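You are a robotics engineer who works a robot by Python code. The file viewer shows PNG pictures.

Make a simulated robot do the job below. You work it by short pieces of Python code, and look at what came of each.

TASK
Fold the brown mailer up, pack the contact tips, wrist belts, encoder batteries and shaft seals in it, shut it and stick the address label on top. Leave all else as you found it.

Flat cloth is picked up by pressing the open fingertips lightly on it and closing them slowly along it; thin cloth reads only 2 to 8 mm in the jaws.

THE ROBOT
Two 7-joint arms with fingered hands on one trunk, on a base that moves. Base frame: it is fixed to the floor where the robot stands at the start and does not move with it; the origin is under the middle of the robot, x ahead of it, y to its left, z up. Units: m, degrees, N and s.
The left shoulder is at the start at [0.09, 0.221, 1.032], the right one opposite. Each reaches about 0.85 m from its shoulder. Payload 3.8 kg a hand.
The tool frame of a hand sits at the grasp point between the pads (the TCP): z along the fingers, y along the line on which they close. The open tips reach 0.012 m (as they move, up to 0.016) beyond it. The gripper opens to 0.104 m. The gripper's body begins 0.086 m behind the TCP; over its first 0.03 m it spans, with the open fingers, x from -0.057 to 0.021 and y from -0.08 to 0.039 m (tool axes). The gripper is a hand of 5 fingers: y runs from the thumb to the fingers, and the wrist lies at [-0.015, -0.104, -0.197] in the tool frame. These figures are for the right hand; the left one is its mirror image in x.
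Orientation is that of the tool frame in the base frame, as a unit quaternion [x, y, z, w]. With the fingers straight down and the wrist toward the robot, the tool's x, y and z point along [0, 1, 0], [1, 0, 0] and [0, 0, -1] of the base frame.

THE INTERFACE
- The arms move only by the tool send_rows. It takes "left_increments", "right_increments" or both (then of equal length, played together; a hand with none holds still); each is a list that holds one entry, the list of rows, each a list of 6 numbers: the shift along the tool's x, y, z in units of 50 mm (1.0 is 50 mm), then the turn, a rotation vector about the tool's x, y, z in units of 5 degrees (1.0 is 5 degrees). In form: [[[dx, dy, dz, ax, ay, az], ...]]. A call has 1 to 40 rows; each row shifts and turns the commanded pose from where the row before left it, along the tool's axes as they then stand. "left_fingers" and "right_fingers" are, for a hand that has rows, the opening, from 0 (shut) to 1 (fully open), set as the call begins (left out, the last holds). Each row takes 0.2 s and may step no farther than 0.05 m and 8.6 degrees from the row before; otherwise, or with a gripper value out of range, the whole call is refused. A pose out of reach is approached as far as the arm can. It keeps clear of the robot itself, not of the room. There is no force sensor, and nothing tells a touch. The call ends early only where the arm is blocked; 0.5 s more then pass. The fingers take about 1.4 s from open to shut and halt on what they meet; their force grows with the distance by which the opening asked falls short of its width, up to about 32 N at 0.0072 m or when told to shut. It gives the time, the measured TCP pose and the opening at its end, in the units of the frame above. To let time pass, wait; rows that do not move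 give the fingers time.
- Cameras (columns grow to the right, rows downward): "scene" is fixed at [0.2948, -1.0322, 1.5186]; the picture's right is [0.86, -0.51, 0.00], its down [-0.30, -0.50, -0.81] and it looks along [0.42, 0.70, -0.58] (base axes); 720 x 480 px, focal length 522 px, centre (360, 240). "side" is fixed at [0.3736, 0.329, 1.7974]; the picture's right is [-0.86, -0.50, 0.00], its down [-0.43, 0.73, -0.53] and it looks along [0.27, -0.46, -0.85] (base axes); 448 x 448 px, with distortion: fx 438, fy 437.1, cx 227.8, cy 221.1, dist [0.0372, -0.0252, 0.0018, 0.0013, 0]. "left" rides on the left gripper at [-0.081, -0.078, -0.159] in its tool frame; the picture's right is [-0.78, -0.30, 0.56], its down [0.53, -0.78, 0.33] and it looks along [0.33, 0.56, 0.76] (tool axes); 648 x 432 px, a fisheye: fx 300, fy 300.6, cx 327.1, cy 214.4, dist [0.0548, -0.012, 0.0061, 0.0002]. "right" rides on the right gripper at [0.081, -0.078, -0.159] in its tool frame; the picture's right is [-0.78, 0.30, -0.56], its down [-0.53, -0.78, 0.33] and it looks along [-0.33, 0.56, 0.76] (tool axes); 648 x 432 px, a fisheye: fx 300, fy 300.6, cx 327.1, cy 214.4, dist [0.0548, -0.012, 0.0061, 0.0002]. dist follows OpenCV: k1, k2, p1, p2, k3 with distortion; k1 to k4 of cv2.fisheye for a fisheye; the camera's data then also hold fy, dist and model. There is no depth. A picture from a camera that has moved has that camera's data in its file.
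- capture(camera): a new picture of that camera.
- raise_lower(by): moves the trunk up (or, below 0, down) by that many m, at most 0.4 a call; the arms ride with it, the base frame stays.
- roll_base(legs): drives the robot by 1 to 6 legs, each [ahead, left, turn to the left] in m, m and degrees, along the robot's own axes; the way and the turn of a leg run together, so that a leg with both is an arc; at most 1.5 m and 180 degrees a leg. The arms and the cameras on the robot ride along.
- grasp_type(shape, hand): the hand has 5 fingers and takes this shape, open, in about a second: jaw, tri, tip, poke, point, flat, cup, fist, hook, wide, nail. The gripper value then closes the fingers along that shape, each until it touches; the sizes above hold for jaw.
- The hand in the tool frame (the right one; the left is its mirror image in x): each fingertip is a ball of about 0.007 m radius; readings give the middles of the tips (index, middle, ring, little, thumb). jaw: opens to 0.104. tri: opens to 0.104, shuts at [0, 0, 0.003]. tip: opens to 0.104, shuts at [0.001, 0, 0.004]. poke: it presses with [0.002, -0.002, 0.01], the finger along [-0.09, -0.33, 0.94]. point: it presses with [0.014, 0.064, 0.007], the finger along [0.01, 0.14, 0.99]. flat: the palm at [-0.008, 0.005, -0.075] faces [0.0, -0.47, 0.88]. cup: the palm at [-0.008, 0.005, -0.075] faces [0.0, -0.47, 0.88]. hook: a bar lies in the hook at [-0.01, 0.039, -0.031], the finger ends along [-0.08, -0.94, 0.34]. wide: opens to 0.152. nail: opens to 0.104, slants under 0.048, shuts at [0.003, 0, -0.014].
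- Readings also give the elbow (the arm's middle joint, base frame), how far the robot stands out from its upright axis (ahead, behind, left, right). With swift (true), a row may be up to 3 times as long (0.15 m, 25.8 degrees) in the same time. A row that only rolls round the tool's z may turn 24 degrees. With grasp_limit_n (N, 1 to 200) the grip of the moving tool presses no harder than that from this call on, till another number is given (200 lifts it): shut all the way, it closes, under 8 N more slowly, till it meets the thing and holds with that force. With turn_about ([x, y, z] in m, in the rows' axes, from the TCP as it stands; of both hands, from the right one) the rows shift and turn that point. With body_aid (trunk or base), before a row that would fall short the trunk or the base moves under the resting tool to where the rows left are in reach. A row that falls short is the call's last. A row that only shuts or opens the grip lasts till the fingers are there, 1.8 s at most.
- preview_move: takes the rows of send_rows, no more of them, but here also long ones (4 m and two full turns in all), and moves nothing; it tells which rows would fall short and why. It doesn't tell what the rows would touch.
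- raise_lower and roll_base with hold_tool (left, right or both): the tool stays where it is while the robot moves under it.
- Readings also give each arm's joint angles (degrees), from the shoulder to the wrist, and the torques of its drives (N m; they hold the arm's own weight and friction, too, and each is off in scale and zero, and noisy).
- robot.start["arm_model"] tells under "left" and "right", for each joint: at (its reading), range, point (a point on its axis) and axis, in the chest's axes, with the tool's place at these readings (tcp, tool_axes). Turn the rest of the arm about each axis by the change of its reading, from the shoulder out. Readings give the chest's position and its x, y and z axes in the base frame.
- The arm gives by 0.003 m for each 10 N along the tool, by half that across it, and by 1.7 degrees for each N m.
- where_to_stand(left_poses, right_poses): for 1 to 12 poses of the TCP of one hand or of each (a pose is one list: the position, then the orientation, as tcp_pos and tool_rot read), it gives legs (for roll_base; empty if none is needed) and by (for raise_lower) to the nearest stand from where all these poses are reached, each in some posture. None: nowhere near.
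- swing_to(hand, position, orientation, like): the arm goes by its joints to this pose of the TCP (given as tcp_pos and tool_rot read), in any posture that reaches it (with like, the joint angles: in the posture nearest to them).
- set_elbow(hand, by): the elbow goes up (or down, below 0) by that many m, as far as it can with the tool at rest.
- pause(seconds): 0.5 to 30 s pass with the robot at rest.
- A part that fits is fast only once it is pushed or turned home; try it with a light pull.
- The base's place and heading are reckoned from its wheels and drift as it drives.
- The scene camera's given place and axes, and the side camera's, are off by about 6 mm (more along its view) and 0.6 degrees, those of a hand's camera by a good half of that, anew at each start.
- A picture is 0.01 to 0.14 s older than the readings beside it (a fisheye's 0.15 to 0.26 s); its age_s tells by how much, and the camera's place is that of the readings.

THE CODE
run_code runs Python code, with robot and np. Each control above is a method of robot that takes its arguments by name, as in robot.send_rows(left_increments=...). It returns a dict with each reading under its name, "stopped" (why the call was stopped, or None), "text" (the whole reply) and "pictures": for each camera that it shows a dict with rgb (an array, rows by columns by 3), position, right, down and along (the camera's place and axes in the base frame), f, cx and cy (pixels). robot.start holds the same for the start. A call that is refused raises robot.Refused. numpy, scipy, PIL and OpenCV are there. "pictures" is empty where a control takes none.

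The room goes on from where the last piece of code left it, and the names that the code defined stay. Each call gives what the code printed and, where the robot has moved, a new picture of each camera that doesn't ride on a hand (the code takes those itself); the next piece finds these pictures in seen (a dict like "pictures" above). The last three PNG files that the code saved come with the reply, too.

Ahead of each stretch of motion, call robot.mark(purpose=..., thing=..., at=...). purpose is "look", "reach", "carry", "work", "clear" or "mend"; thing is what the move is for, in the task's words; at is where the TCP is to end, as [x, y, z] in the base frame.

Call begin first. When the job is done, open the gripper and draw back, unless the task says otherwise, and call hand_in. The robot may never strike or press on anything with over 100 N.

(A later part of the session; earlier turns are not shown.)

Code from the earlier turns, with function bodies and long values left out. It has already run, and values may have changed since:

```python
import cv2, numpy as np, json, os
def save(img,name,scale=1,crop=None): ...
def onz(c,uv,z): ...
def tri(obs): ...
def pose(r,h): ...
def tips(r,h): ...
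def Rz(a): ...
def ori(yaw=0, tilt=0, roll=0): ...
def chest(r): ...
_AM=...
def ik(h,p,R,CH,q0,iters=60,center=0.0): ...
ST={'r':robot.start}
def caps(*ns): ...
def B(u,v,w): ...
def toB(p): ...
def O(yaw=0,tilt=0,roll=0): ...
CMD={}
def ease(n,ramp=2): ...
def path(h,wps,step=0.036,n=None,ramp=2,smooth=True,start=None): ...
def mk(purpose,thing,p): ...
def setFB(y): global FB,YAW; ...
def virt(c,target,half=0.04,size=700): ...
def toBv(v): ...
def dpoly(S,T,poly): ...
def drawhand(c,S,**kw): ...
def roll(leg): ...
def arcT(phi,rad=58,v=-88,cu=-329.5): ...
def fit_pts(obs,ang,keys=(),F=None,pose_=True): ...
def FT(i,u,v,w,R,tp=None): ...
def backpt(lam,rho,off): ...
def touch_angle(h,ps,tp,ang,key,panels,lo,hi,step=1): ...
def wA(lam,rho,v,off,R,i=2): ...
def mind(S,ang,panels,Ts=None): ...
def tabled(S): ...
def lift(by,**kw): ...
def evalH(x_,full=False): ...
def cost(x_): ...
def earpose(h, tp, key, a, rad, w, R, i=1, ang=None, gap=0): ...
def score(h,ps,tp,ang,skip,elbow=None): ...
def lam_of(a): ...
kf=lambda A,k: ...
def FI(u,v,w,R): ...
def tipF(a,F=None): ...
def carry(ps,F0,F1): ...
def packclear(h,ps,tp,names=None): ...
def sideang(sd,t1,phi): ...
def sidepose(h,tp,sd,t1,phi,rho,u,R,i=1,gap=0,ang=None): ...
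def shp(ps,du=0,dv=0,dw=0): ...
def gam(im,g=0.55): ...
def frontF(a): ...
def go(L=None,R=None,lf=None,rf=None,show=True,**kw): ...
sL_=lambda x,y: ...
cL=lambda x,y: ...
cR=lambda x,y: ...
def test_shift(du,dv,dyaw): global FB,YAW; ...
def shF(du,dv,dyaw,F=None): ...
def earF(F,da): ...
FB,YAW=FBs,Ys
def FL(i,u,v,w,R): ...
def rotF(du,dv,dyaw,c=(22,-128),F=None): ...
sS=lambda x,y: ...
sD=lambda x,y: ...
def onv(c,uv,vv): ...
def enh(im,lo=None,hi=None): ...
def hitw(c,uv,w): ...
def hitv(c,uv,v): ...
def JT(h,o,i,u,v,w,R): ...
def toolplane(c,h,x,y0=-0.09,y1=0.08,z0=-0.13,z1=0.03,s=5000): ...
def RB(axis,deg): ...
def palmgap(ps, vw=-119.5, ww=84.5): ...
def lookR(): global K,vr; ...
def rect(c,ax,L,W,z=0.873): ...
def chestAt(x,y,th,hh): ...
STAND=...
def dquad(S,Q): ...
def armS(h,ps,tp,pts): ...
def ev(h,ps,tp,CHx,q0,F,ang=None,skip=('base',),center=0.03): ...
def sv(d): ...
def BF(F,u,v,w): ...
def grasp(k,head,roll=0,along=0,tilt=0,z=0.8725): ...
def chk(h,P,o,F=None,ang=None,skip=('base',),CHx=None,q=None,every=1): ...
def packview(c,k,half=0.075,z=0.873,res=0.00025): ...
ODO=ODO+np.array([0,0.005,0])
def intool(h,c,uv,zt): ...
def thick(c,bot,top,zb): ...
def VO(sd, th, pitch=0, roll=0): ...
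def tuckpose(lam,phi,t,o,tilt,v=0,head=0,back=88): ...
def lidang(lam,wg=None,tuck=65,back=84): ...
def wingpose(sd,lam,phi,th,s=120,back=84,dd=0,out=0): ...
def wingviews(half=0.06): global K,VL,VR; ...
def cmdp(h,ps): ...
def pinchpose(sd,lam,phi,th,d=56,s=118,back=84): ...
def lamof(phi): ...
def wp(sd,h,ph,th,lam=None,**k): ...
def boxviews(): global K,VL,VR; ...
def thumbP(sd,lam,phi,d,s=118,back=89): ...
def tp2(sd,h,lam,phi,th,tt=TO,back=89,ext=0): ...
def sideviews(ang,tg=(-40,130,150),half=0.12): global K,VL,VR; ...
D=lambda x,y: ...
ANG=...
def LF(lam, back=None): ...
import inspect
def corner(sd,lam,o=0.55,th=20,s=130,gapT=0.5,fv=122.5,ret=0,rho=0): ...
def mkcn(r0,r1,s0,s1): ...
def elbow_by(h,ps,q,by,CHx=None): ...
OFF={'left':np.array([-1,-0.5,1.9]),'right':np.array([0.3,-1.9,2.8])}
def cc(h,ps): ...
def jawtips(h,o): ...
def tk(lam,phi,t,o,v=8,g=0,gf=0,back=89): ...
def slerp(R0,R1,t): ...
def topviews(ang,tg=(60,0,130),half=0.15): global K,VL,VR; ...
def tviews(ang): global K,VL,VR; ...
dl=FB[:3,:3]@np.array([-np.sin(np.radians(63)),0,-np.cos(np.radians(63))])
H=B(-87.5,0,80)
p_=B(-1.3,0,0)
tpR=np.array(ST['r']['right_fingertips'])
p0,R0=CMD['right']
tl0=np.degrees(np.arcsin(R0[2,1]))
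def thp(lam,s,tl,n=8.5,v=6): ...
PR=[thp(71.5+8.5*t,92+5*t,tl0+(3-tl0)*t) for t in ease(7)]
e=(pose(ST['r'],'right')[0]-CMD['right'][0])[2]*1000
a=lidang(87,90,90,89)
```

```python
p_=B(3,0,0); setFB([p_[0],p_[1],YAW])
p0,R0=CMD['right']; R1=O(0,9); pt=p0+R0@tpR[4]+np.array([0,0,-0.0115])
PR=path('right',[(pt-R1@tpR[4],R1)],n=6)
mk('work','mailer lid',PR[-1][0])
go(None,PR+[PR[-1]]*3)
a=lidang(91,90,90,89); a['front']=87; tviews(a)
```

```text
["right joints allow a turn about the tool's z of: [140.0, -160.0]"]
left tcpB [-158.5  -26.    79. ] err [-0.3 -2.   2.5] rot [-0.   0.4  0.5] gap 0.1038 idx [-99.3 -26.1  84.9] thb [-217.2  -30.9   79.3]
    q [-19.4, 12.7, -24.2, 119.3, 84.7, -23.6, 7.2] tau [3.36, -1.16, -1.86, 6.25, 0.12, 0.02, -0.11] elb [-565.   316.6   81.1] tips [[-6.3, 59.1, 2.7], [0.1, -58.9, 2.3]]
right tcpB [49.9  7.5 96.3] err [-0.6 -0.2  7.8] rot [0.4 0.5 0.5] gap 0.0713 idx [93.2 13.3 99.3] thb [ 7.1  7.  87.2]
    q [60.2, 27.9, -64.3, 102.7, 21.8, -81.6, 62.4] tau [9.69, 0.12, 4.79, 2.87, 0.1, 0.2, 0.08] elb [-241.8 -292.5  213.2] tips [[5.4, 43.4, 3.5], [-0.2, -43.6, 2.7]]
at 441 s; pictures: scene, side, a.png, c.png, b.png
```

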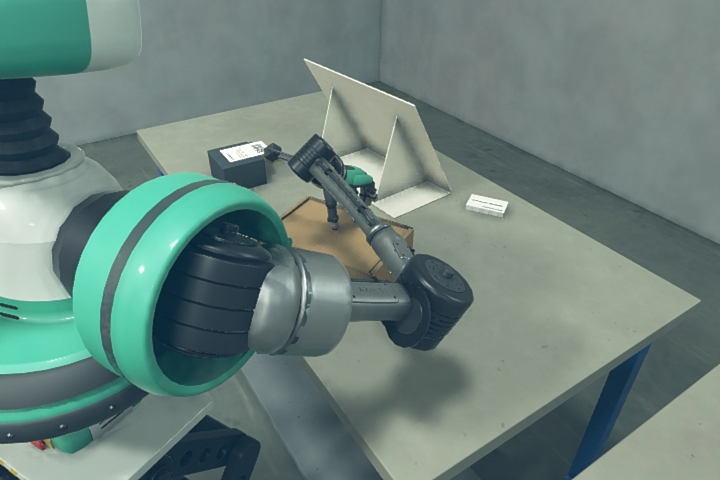

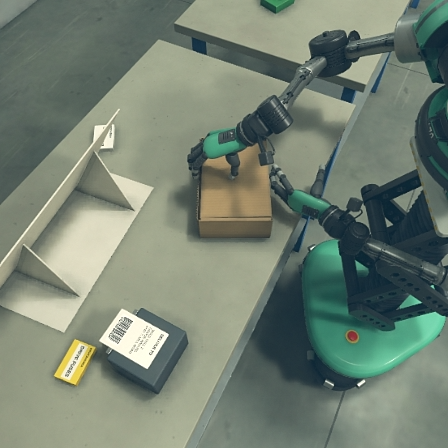

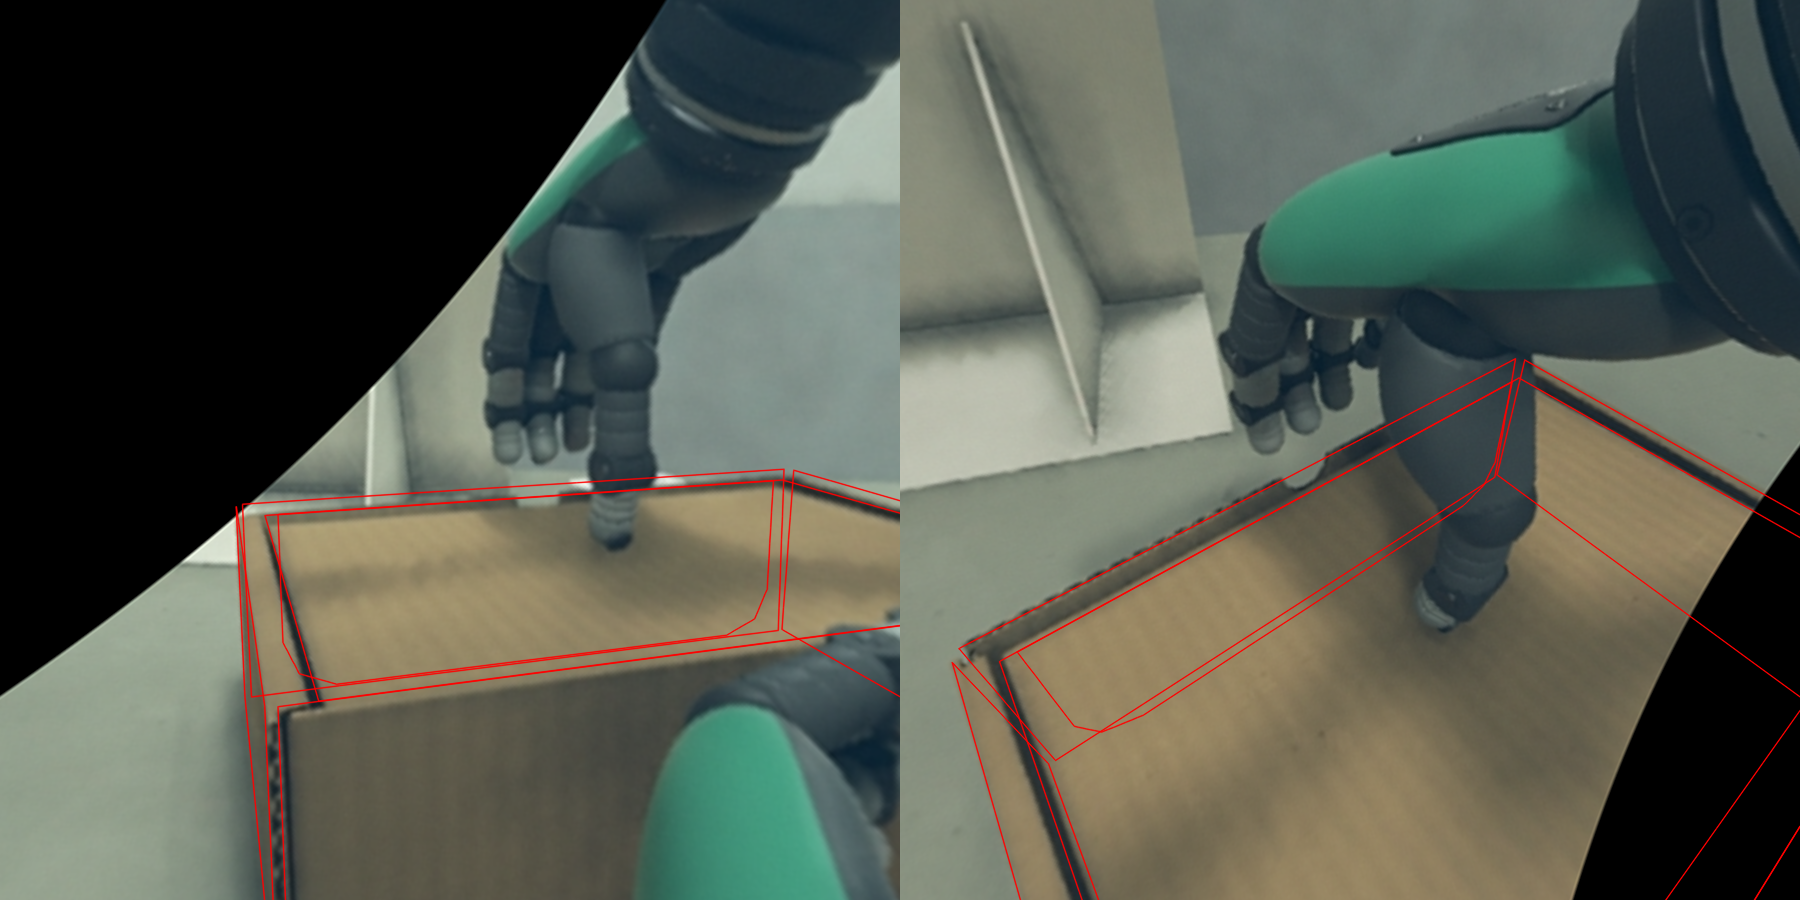

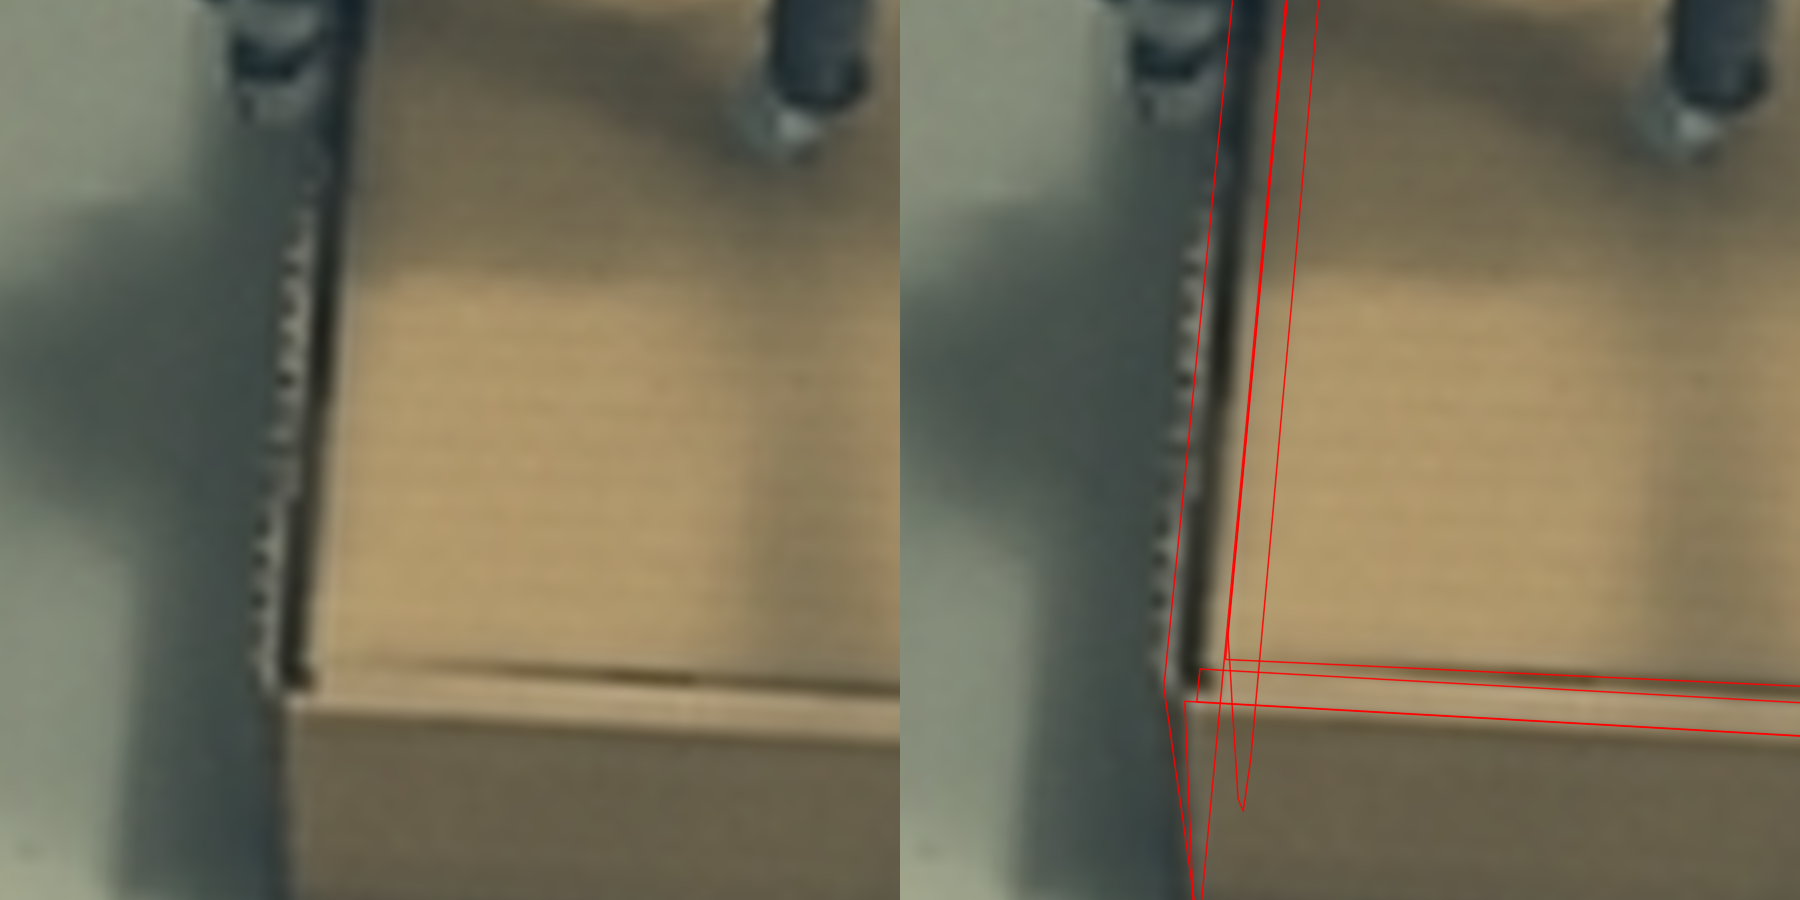

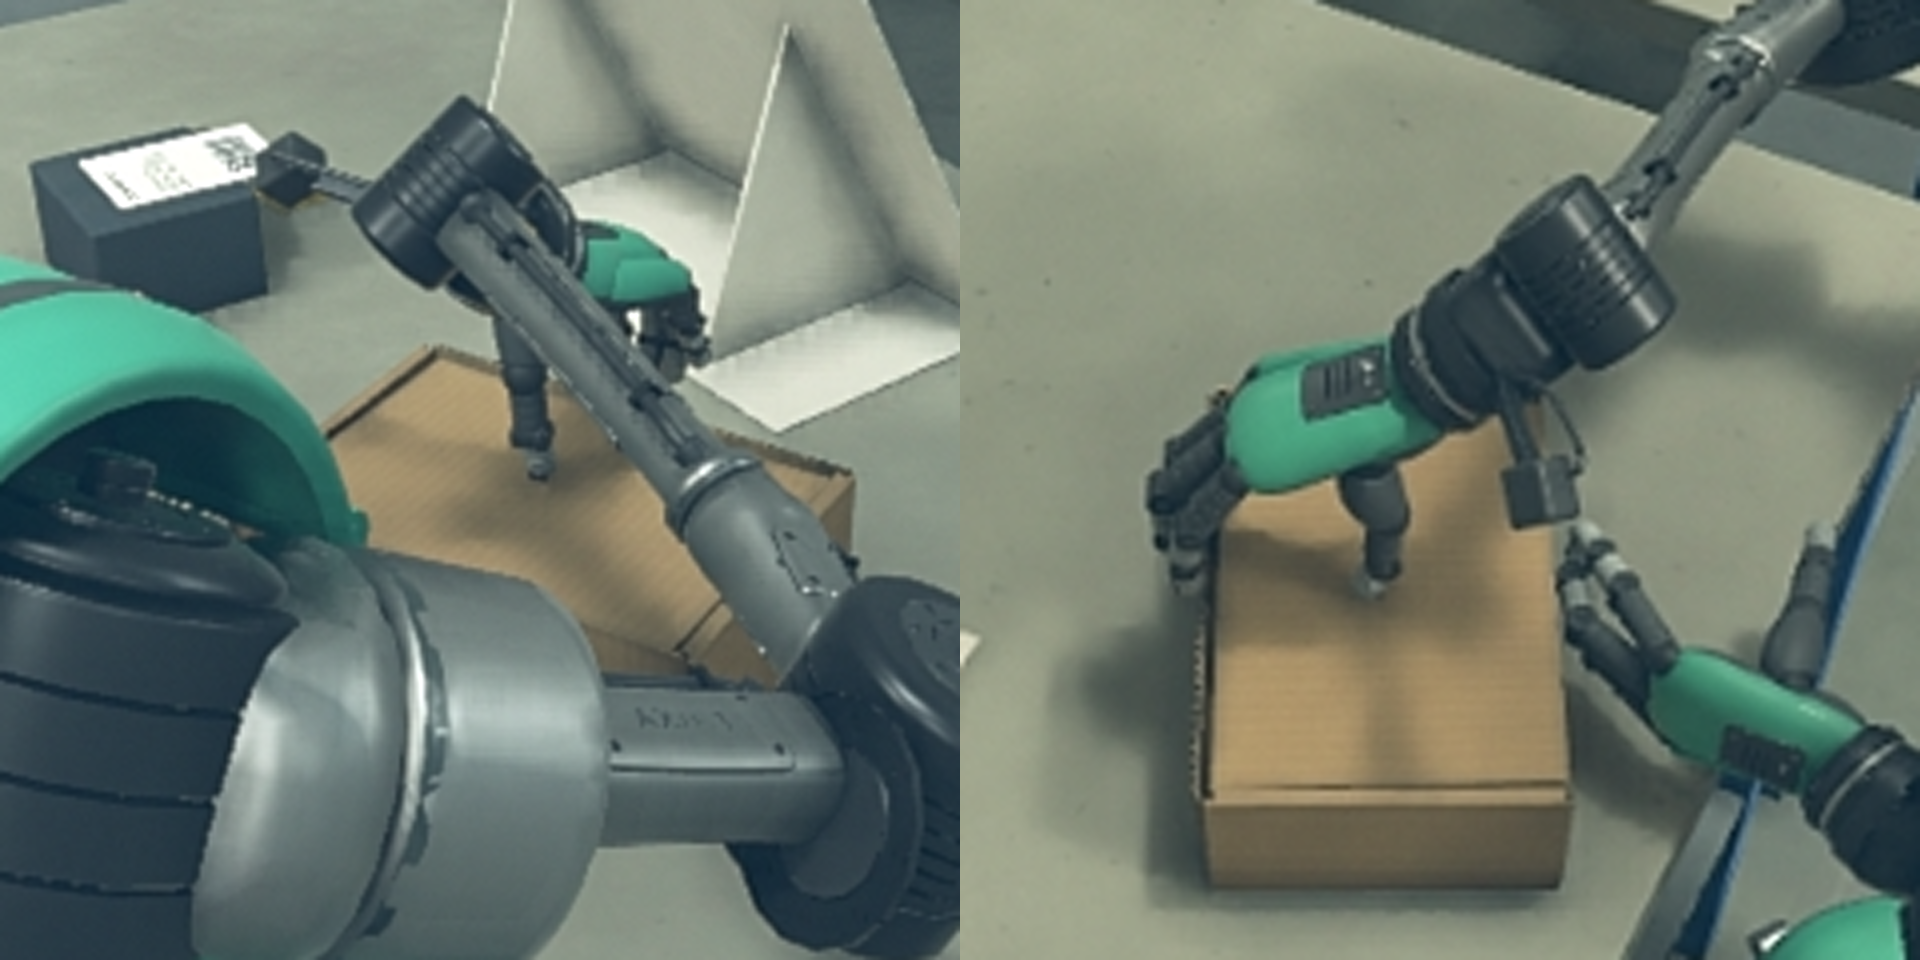

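```python
p0,R0=CMD['right']
PR=path('right',[(p0+[0,0,0.026],R0)],n=5)
PL=path('left',[(CMD['left'][0]-FB[:3,0]*0.012+FB[:3,1]*0.012,CMD['left'][1])],n=5)
mk('clear','mailer lid',PR[-1][0])
go(PL,PR)
a=lidang(90,90,90,89); a['front']=87; tviews(a)
```

```text
["left joints allow a turn about the tool's z of: [0.0, 0.0]", "right joints allow a turn about the tool's z of: [50.0, -160.0]"]
left tcpB [-171.3  -13.    78.9] err [-1.1 -1.   2.4] rot [-0.   0.4  0.5] gap 0.1038 idx [-112.1  -13.1   84.8] thb [-230.1  -17.9   79.2]
    q [-22.7, 14.2, -22.7, 121.4, 88.4, -24.1, 3.6] tau [2.66, -0.68, -1.68, 6.37, 0.31, -0.15, -0.18] elb [-576.8  324.6   89.8] tips [[-6.3, 59.1, 2.7], [0.1, -58.9, 2.3]]
right tcpB [ 50.7   7.  117.1] err [ 0.3 -0.7  2.6] rot [ 0.2 -0.1  0.3] gap 0.0723 idx [ 94.1  12.7 120.6] thb [  7.1   7.5 107.8]
    q [62.4, 28.2, -64.0, 104.1, 23.5, -83.6, 62.4] tau [13.93, -0.33, 8.34, 4.13, -0.58, 0.46, 0.11] elb [-241.1 -294.4  225.1] tips [[5.4, 43.4, 3.5], [0.7, -44.5, 2.3]]
at 443 s; pictures: scene, side, a.png, c.png, b.png
```

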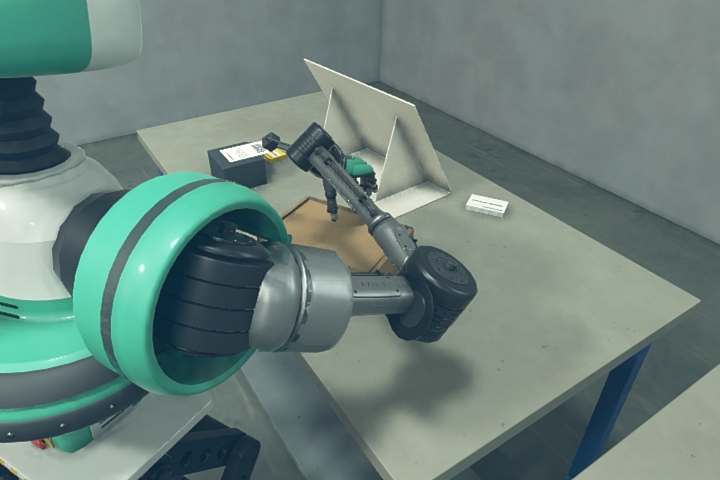

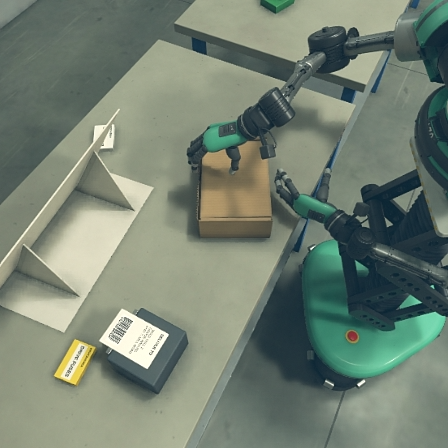

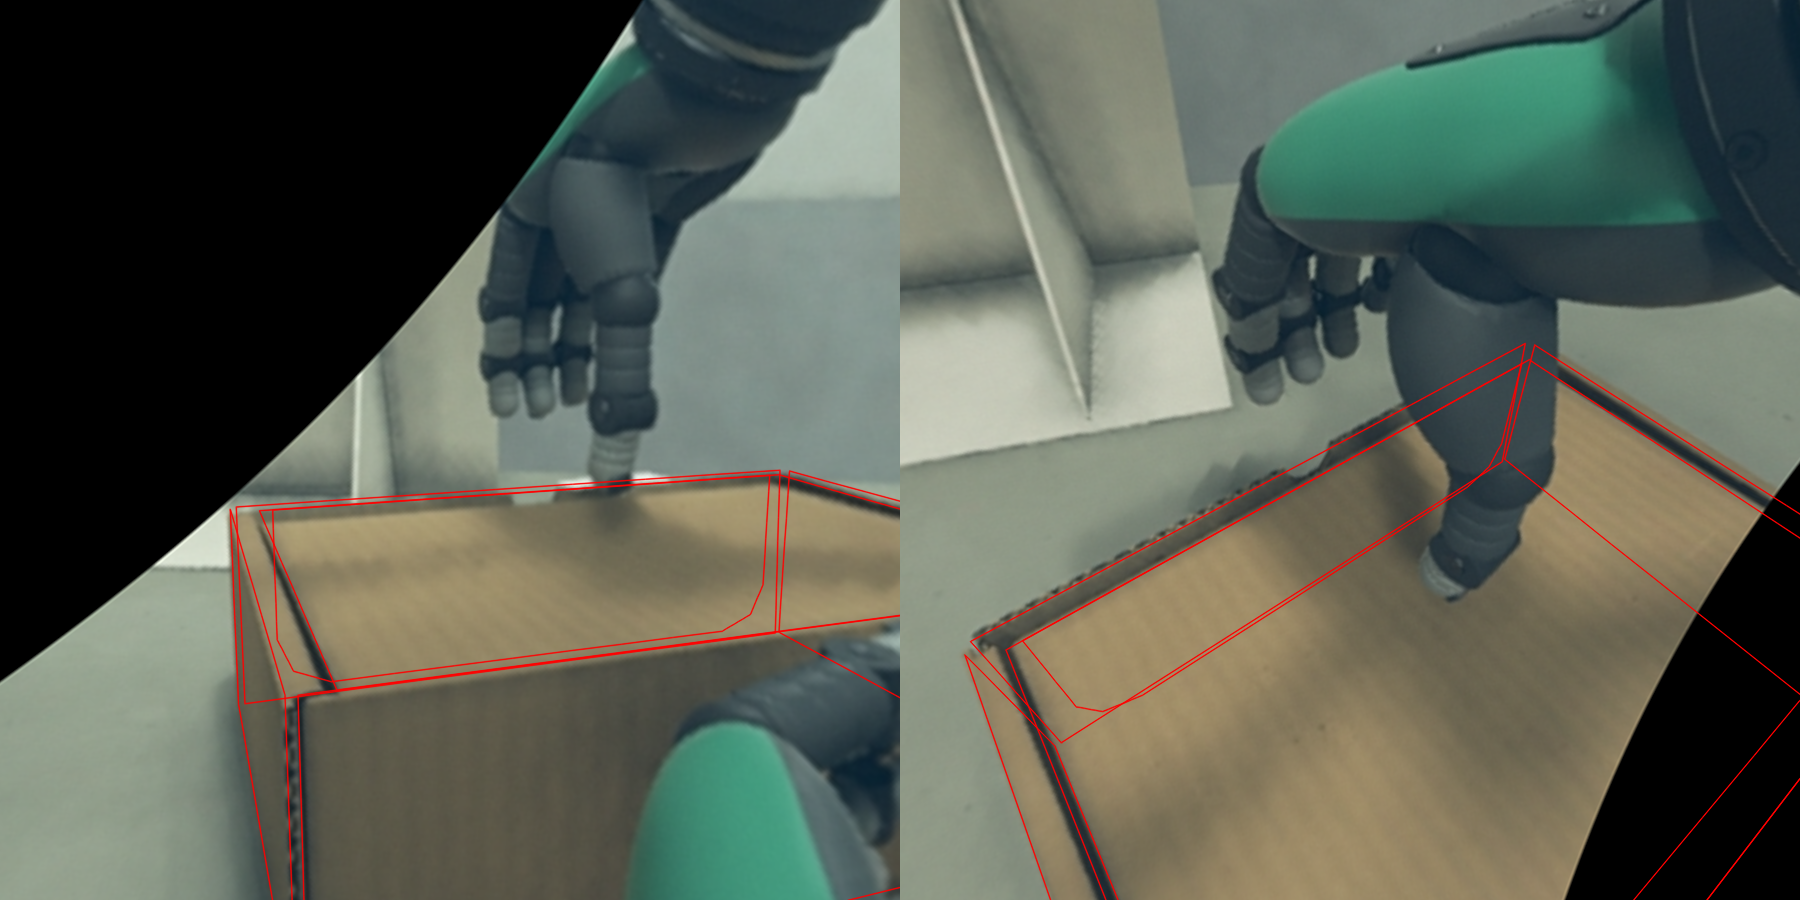

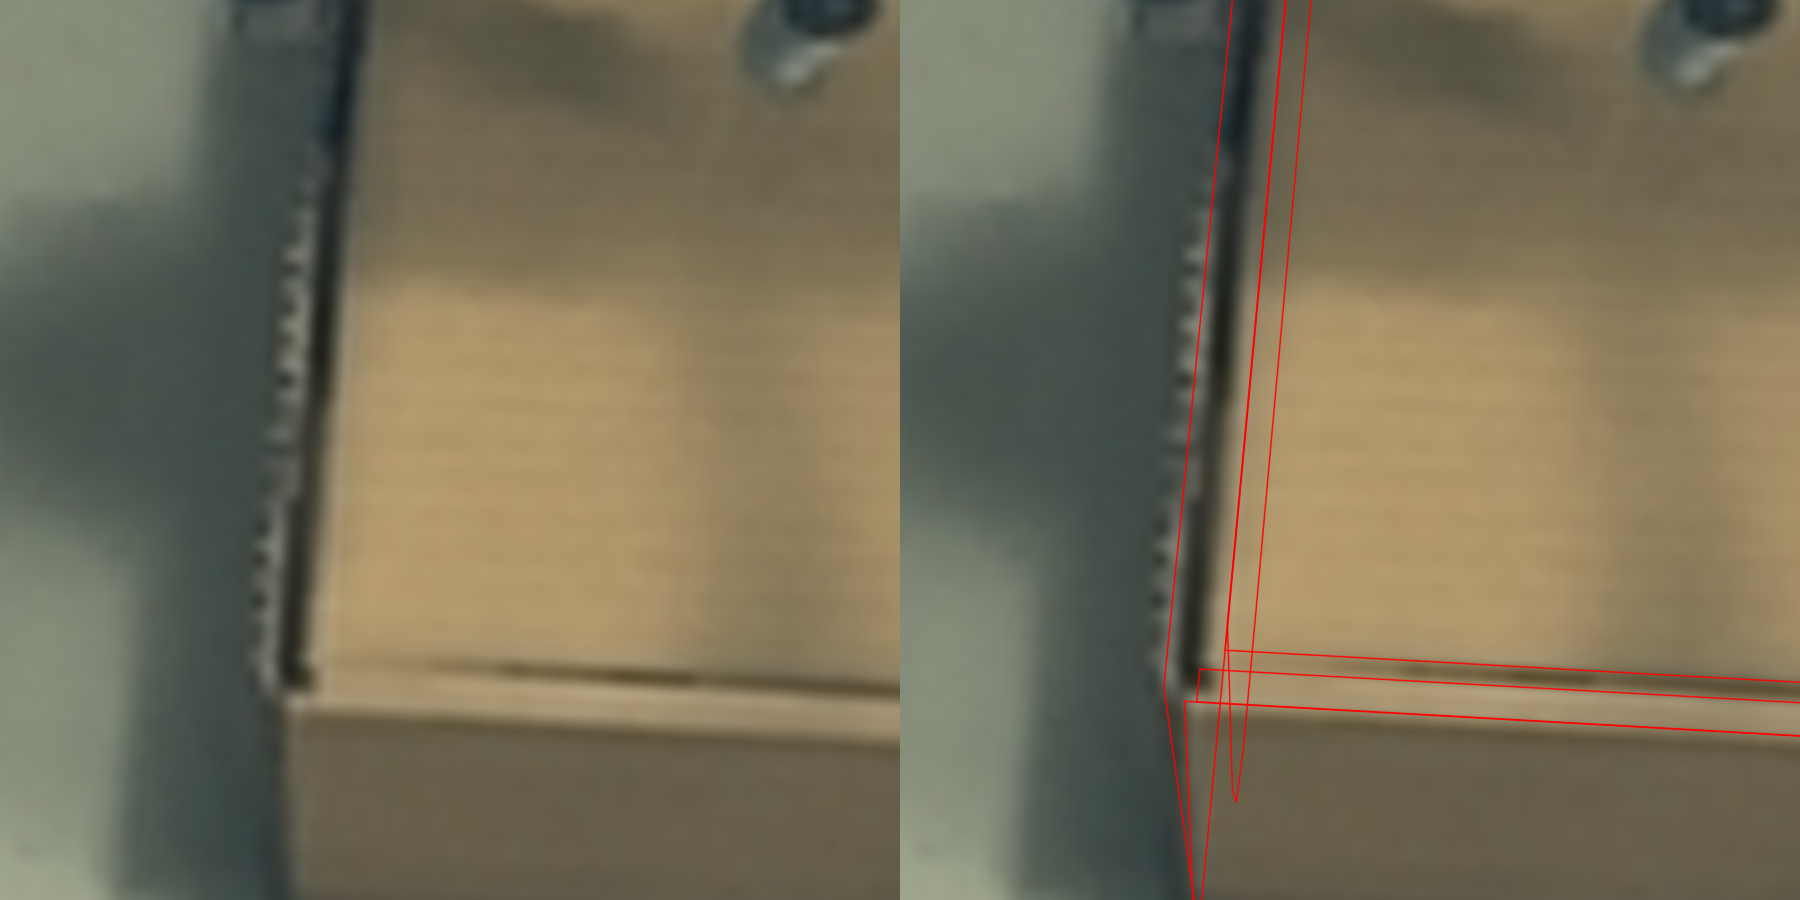

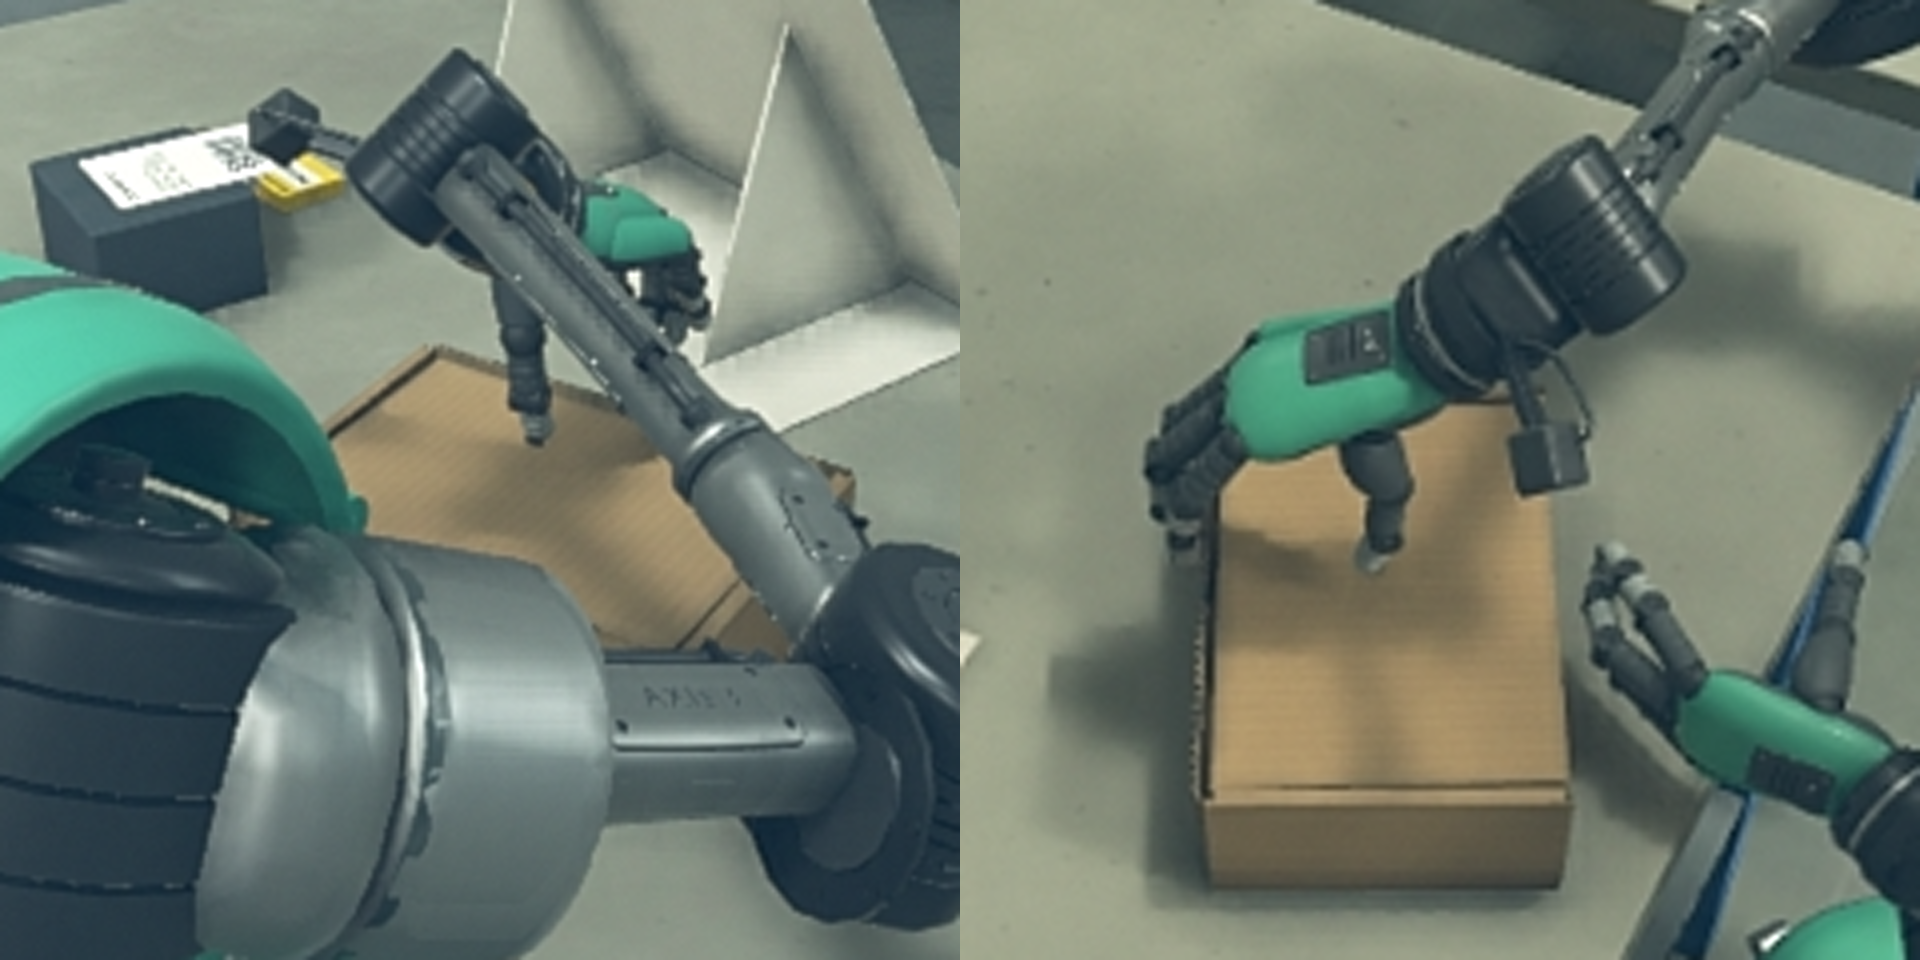

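```python
ANG.update(lidang(91,90,90,89)); ANG['front']=87
K=caps('scene','side')
V1=virt(K['scene'],np.array([0.66,0.18,0.91]),0.13,900); V2=virt(K['side'],np.array([0.66,0.18,0.91]),0.13,900)
save(np.hstack([V1['rgb'],V2['rgb']]),'a.png')
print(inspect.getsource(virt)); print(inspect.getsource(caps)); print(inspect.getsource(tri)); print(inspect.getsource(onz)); print(ODO); print(STAND); print(FB[:3,3],YAW)
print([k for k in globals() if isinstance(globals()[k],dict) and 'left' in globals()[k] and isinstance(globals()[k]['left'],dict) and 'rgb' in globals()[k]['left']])
```

```text
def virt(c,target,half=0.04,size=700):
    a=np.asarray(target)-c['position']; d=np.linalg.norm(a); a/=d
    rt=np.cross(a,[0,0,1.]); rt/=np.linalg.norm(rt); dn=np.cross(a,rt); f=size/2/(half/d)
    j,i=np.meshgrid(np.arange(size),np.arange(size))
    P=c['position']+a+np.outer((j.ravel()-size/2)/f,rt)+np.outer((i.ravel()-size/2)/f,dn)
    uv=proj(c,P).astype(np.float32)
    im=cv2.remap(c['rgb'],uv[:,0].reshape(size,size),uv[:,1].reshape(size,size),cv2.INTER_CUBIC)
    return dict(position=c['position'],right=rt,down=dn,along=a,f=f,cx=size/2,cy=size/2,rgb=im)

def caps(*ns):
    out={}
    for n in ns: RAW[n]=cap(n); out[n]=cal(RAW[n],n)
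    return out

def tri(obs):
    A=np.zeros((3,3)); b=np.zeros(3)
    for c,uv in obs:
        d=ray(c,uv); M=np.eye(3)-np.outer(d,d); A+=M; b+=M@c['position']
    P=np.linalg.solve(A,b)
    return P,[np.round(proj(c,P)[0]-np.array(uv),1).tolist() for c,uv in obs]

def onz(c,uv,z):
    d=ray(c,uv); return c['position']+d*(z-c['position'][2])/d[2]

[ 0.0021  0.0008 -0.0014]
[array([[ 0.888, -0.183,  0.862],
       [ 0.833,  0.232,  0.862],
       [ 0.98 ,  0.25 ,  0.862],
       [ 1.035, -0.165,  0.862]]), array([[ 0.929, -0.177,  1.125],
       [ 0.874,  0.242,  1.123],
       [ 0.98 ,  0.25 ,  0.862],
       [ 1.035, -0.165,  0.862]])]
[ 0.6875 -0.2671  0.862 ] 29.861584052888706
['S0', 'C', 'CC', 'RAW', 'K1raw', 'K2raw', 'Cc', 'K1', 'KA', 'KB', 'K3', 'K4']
at 443 s; pictures: a.png
```

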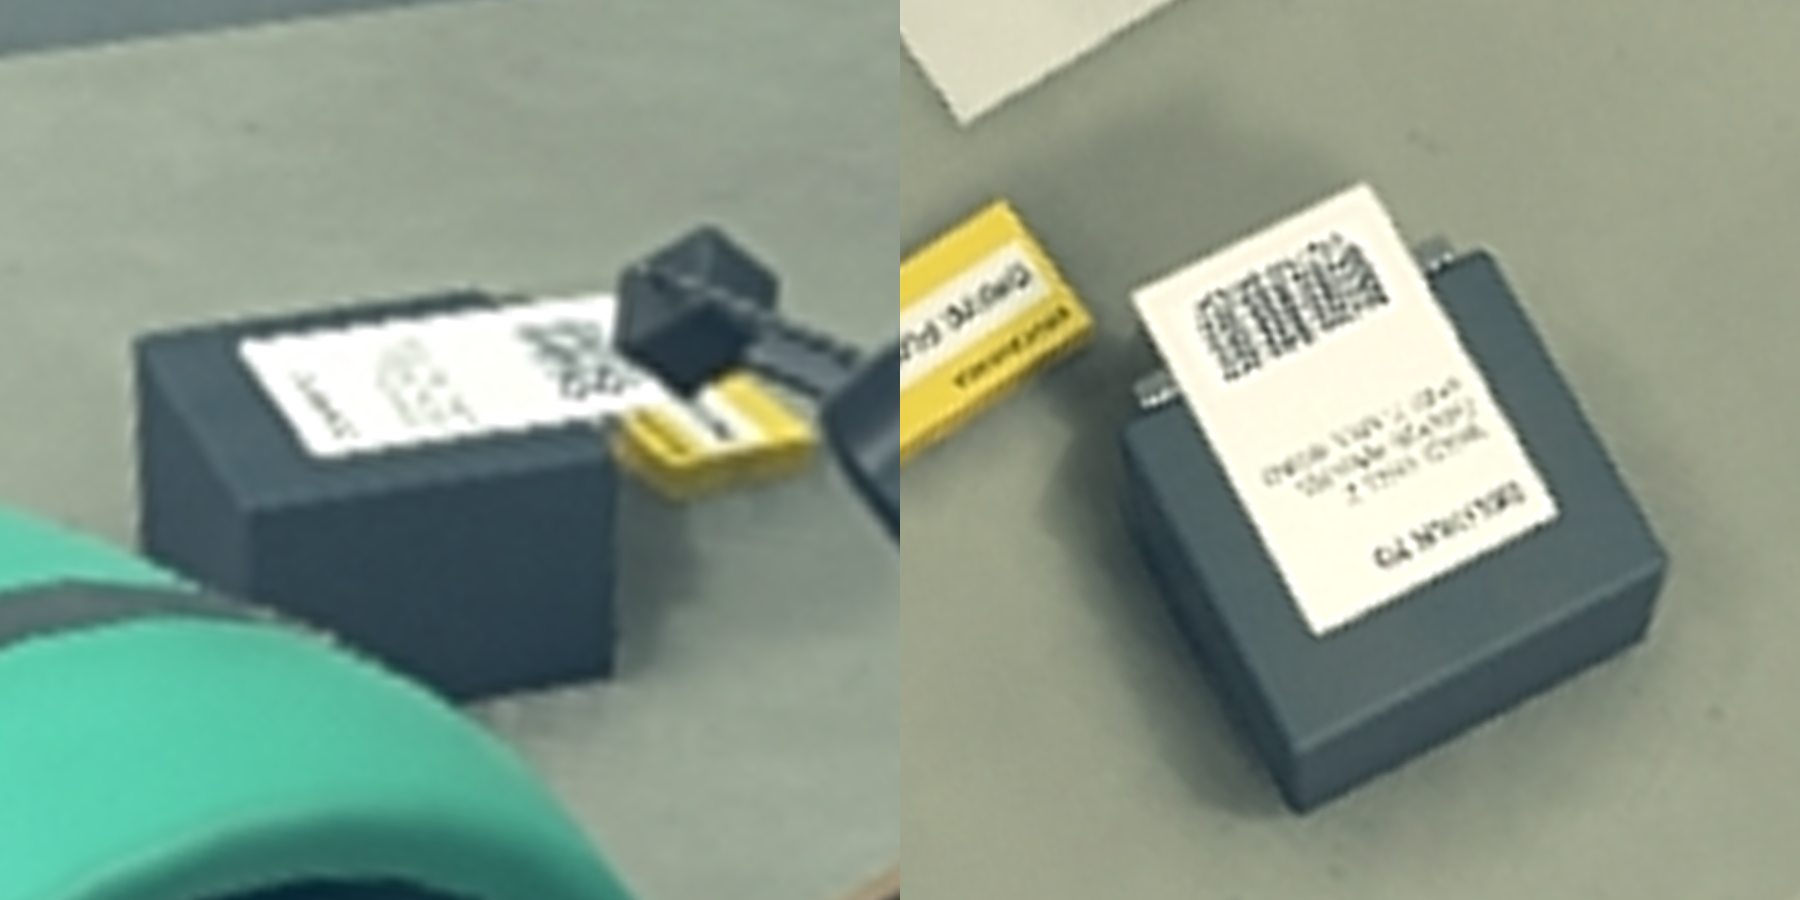

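```python
s2=lambda x,y:(x-900,y)
for nm,a_,b_ in(('lab near-left',(238,340),s2(1317,636)),('lab near-right',(312,457),s2(1561,513)),('disp near-left',(136,342),s2(1296,752)),('disp near-right',(247,511),s2(1669,560)),('disp far-right',(614,446),s2(1487,250)),('disp far-left',(478,290),s2(1124,432))):
    print(nm,tri([(V1,a_),(V2,b_)]))
for nm,b_ in(('far-left',s2(1131,293)),('far-right',s2(1365,182)),('near-left',s2(1317,636)),('near-right',s2(1561,513)),('plate L',s2(1130,380)),('plate R',s2(1446,232))):
    print(nm,onz(V2,b_,0.935).round(4))
for b_ in((1003,201),(1097,322)): print('yellow',onz(V2,s2(*b_),0.872).round(4))
print('stand foot',onz(V2,s2(963,124),0.863).round(4))
```

```text
lab near-left (array([0.6068, 0.2165, 0.936 ]), [[0.5, -0.2], [0.2, 0.6]])
lab near-right (array([0.6087, 0.1395, 0.9339]), [[2.1, -0.7], [0.7, 2.1]])
disp near-left (array([0.581 , 0.2355, 0.9304]), [[1.3, -0.4], [0.5, 1.4]])
disp near-right (array([0.5843, 0.1182, 0.9308]), [[1.0, -0.3], [0.4, 1.0]])
disp far-right (array([0.6897, 0.1214, 0.9342]), [[-1.1, 0.5], [-0.3, -1.1]])
disp far-left (array([0.686 , 0.2383, 0.9324]), [[-0.2, 0.1], [-0.1, -0.3]])
far-left [0.7225 0.2188 0.935 ]
far-right [0.7238 0.1435 0.935 ]
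near-left [0.6073 0.2163 0.935 ]
near-right [0.609  0.1396 0.935 ]
plate L [0.6985 0.2304 0.935 ]
plate R [0.6993 0.1296 0.935 ]
yellow [0.7935 0.2337 0.872 ]
yellow [0.7439 0.2247 0.872 ]
stand foot [0.8275 0.2332 0.863 ]
at 443 s; pictures: none, as the robot has not moved
```

```python
def baseM(x,y,th):
    M=np.eye(4); M[:3,:3]=Rz(th); M[:2,3]=x,y; return M
b0=ST['r']['robot x, y, heading']; CH=chest(ST['r']); CHrel=np.linalg.inv(baseM(*b0))@CH; print(b0,CHrel.round(3))
print([l for l in ST['r']['text'].split('\n') if 'stands' in l or 'trunk' in l])
LZ=0.935
pick=(np.array([0.711,0.203,LZ]),ori(-89,63)); place=(B(46,23,108),O(-90,63)); pin=(B(0,-25,92),O(60,20))
def best(h,ps,CHx,seeds):
    out=None
    for q0 in seeds:
        q,e,er,pts=ik(h,ps[0],ps[1],CHx,q0,center=0.03); rg=_AM[h]['rng']; mar=np.minimum(q-rg[:,0],rg[:,1]-q)
        sc=mar.min()-e*1e4-er*5-max(0,0.95-pts[3][2])*500
        if out is None or sc>out[0]: out=(sc,q,e,mar,pts)
    return out
seedsL=[[40,30,-20,70,90,-80,q7] for q7 in(-90,-20)]+[[40,30,-20,70,-90,80,q7] for q7 in(90,160)]
for x,y,th in((0.21,0,-15),(0.22,0.08,-15),(0.22,0.15,-15),(0.22,0.08,-25),(0.22,0.08,-5),(0.22,0.15,-25),(0.22,0.2,-30)):
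    CHx=baseM(x,y,th)@CHrel; print(x,y,th)
    for nm,h,ps,sds in(('pick','left',pick,seedsL),('place','left',place,seedsL),('pin','right',pin,[ST['r']['right_joint angles']])):
        sc,q,e,mar,pts=best(h,ps,CHx,sds); print('   ',nm,q.round().astype(int),'e%.0f mar%d j%d'%(e*1000,mar.min(),mar.argmin()+1),'elb',pts[3].round(2))
```

```text
[0.2249, -0.4812, 29.8] [[ 0.997  0.001  0.074 -0.007]
 [-0.001  1.     0.    -0.001]
 [-0.074 -0.     0.997  1.219]
 [ 0.     0.     0.     1.   ]]
['trunk travel left (down, up): [-0.29, 0.166]', 'stands out: [0.621, 0.384, 0.343, 0.407]']
0.21 0 -15
    pick [ 12  39   8  64 -44  97  84] e0 mar17 j6 elb [0.4  0.37 1.  ]
    place [ 16   9 -31  95 -76  13  92] e0 mar31 j2 elb [0.39 0.21 0.94]
    pin [ 69  31 -57  49 118 -92 -92] e0 mar22 j6 elb [ 0.39 -0.41  1.12]
0.22 0.08 -15
    pick [  8  32   7  77 -48  87  86] e0 mar28 j6 elb [0.4  0.43 0.97]
    place [  36   12  -57   84 -102  -11  134] e0 mar34 j2 elb [0.48 0.28 0.98]
    pin [  75   28  -57   27  116 -104 -105] e0 mar11 j6 elb [ 0.42 -0.32  1.14]
0.22 0.15 -15
    pick [ 10  27   2  82 -54  80  88] e0 mar35 j6 elb [0.4  0.47 0.96]
    place [  42   -1  -60   68 -110  -13  141] e0 mar22 j2 elb [0.48 0.28 0.99]
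    pin [  83   23  -56    4  108 -112 -118] e29 mar1 j4 elb [ 0.44 -0.23  1.18]
0.22 0.08 -25
    pick [ -8  35  21  84 -43  85  84] e0 mar29 j6 elb [0.4  0.43 0.98]
    place [  20   12  -36   93 -115   -2  134] e0 mar34 j2 elb [0.45 0.26 0.94]
    pin [  78   16  -60   24  114 -102 -105] e25 mar13 j6 elb [ 0.39 -0.3   1.15]
0.22 0.08 -5
    pick [ 23  26  -5  68 -54  90  87] e0 mar25 j6 elb [0.4  0.41 0.98]
    place [ 49   5 -75  73  76  17 -32] e0 mar27 j2 elb [0.48 0.27 1.01]
    pin [ 63  51 -51  52 123 -97 -97] e0 mar17 j6 elb [ 0.4  -0.37  1.13]
0.22 0.15 -25
    pick [ -5  30  15  89 -48  78  86] e0 mar37 j6 elb [0.4  0.48 0.97]
    place [  28    1  -39   79 -122   -5  138] e0 mar24 j2 elb [0.46 0.27 0.96]
    pin [  80   20  -58   21  111 -107 -109] e57 mar8 j6 elb [ 0.38 -0.25  1.16]
0.22 0.2 -30
    pick [ -8  27  17  95 -50  72  86] e0 mar42 j6 elb [0.4  0.51 0.96]
    place [ 35   3 -45  72 -99 -13 121] e0 mar26 j2 elb [0.5  0.29 0.98]
    pin [  83   17  -58   18  109 -108 -111] e95 mar6 j6 elb [ 0.35 -0.2   1.17]
at 443 s; pictures: none, as the robot has not moved
```

```python
seedsL=[[15,30,0,70,135,-87,-95],[15,10,-30,95,100,-13,-88]]
for x,y,th in((0.22,0.0,-12),(0.22,0.04,-12),(0.22,0.02,-5),(0.22,0.04,0),(0.22,0.06,5)):
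    CHx=baseM(x,y,th)@CHrel; print(x,y,th)
    for nm,h,ps,sds in(('pick','left',pick,seedsL),('place','left',place,seedsL),('pin0','right',(B(0,-30,90),O(0,0)),None),('pin0b','right',(B(0,20,90),O(0,0)),None),('poke-30,35','right',(B(0,-30,90),O(-30,35)),None),('poke0,35','right',(B(0,-30,90),O(0,35)),None)):
        sc,q,e,mar,pts=best(h,ps,CHx,sds or [ST['r']['right_joint angles'],[60,30,-50,60,90,-80,0]]); print('   ',nm,q.round().astype(int),'e%.0f mar%d j%d'%(e*1000,mar.min(),mar.argmin()+1),'elb',pts[3].round(2))
```

```text
0.22 0.0 -12
    pick [ 14  38   4  65 136 -97 -96] e0 mar18 j6 elb [0.4  0.37 1.  ]
    place [ 16   6 -32  94 101 -15 -87] e0 mar28 j2 elb [0.38 0.21 0.94]
    pin0 [ 54  54 -50 101  72 -63  -5] e0 mar42 j4 elb [ 0.31 -0.47  1.11]
    pin0b [ 53  54 -52 110  66 -63   5] e0 mar33 j4 elb [ 0.31 -0.47  1.1 ]
    poke-30,35 [ 17  57 -34 123  -3 -39  61] e0 mar21 j4 elb [ 0.22 -0.47  1.05]
    poke0,35 [ 21  62 -31 108  96 -19 -37] e0 mar35 j4 elb [ 0.22 -0.48  1.08]
0.22 0.04 -12
    pick [ 13  35   3  71 134 -91 -95] e0 mar23 j6 elb [0.4  0.4  0.99]
    place [ 19   0 -34  88 101 -13 -90] e0 mar23 j2 elb [0.39 0.21 0.94]
    pin0 [ 53  56 -47  98  76 -62 -12] e0 mar46 j4 elb [ 0.3  -0.44  1.11]
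    pin0b [ 51  58 -49 107  71 -62  -2] e0 mar36 j4 elb [ 0.29 -0.44  1.11]
    poke-30,35 [ 13  61 -28 120   2 -33  59] e0 mar23 j4 elb [ 0.2  -0.44  1.07]
    poke0,35 [ 16  61 -22 104 107 -25 -50] e0 mar40 j4 elb [ 0.21 -0.44  1.07]
0.22 0.02 -5
    pick [ 25  32  -6  61 132 -96 -96] e0 mar19 j6 elb [0.4  0.38 1.  ]
    place [ 21  -3 -37  84 103 -17 -92] e0 mar20 j2 elb [0.37 0.2  0.94]
    pin0 [ 46  68 -44 106  77 -57  -5] e0 mar37 j4 elb [ 0.31 -0.47  1.13]
    pin0b [ 45  69 -46 115  71 -57   5] e0 mar28 j4 elb [ 0.31 -0.48  1.13]
    poke-30,35 [ 33  82 -58 127 -17 -40  96] e0 mar17 j4 elb [ 0.25 -0.49  1.16]
    poke0,35 [ -4  73  -9 111 119 -14 -55] e0 mar32 j4 elb [ 0.22 -0.48  1.12]
0.22 0.04 0
    pick [ 32  27 -13  57 129 -95 -96] e0 mar20 j6 elb [0.4  0.39 1.  ]
    place [ 24 -10 -40  76 106 -19 -97] e0 mar13 j2 elb [0.37 0.19 0.96]
    pin0 [ 38  80 -40 108  85 -50  -7] e0 mar35 j4 elb [ 0.31 -0.47  1.17]
    pin0b [ 37  82 -42 118  78 -49   4] e0 mar26 j4 elb [ 0.3  -0.47  1.18]
    poke-30,35 [ 33  93 -62 128 -25 -39 112] e0 mar15 j4 elb [ 0.27 -0.47  1.21]
    poke0,35 [ 74  95 -99 112  33  13  43] e0 mar31 j4 elb [ 0.26 -0.48  1.21]
0.22 0.06 5
    pick [ 38  21 -19  52 127 -94 -97] e0 mar20 j6 elb [0.4  0.39 1.  ]
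    place [  26  -18  -42   67  109  -21 -104] e0 mar5 j2 elb [0.36 0.19 0.97]
    pin0 [ 45  94 -54 110  96 -40 -12] e0 mar34 j4 elb [ 0.31 -0.45  1.23]
    pin0b [ 44  96 -54 120  87 -38   1] e0 mar24 j4 elb [ 0.31 -0.45  1.23]
    poke-30,35 [ 37 103 -72 129 -34 -39 126] e0 mar14 j4 elb [ 0.28 -0.45  1.25]
    poke0,35 [ 108  108 -129  112   -4   16   74] e0 mar17 j3 elb [ 0.24 -0.45  1.18]
at 443 s; pictures: none, as the robot has not moved
```

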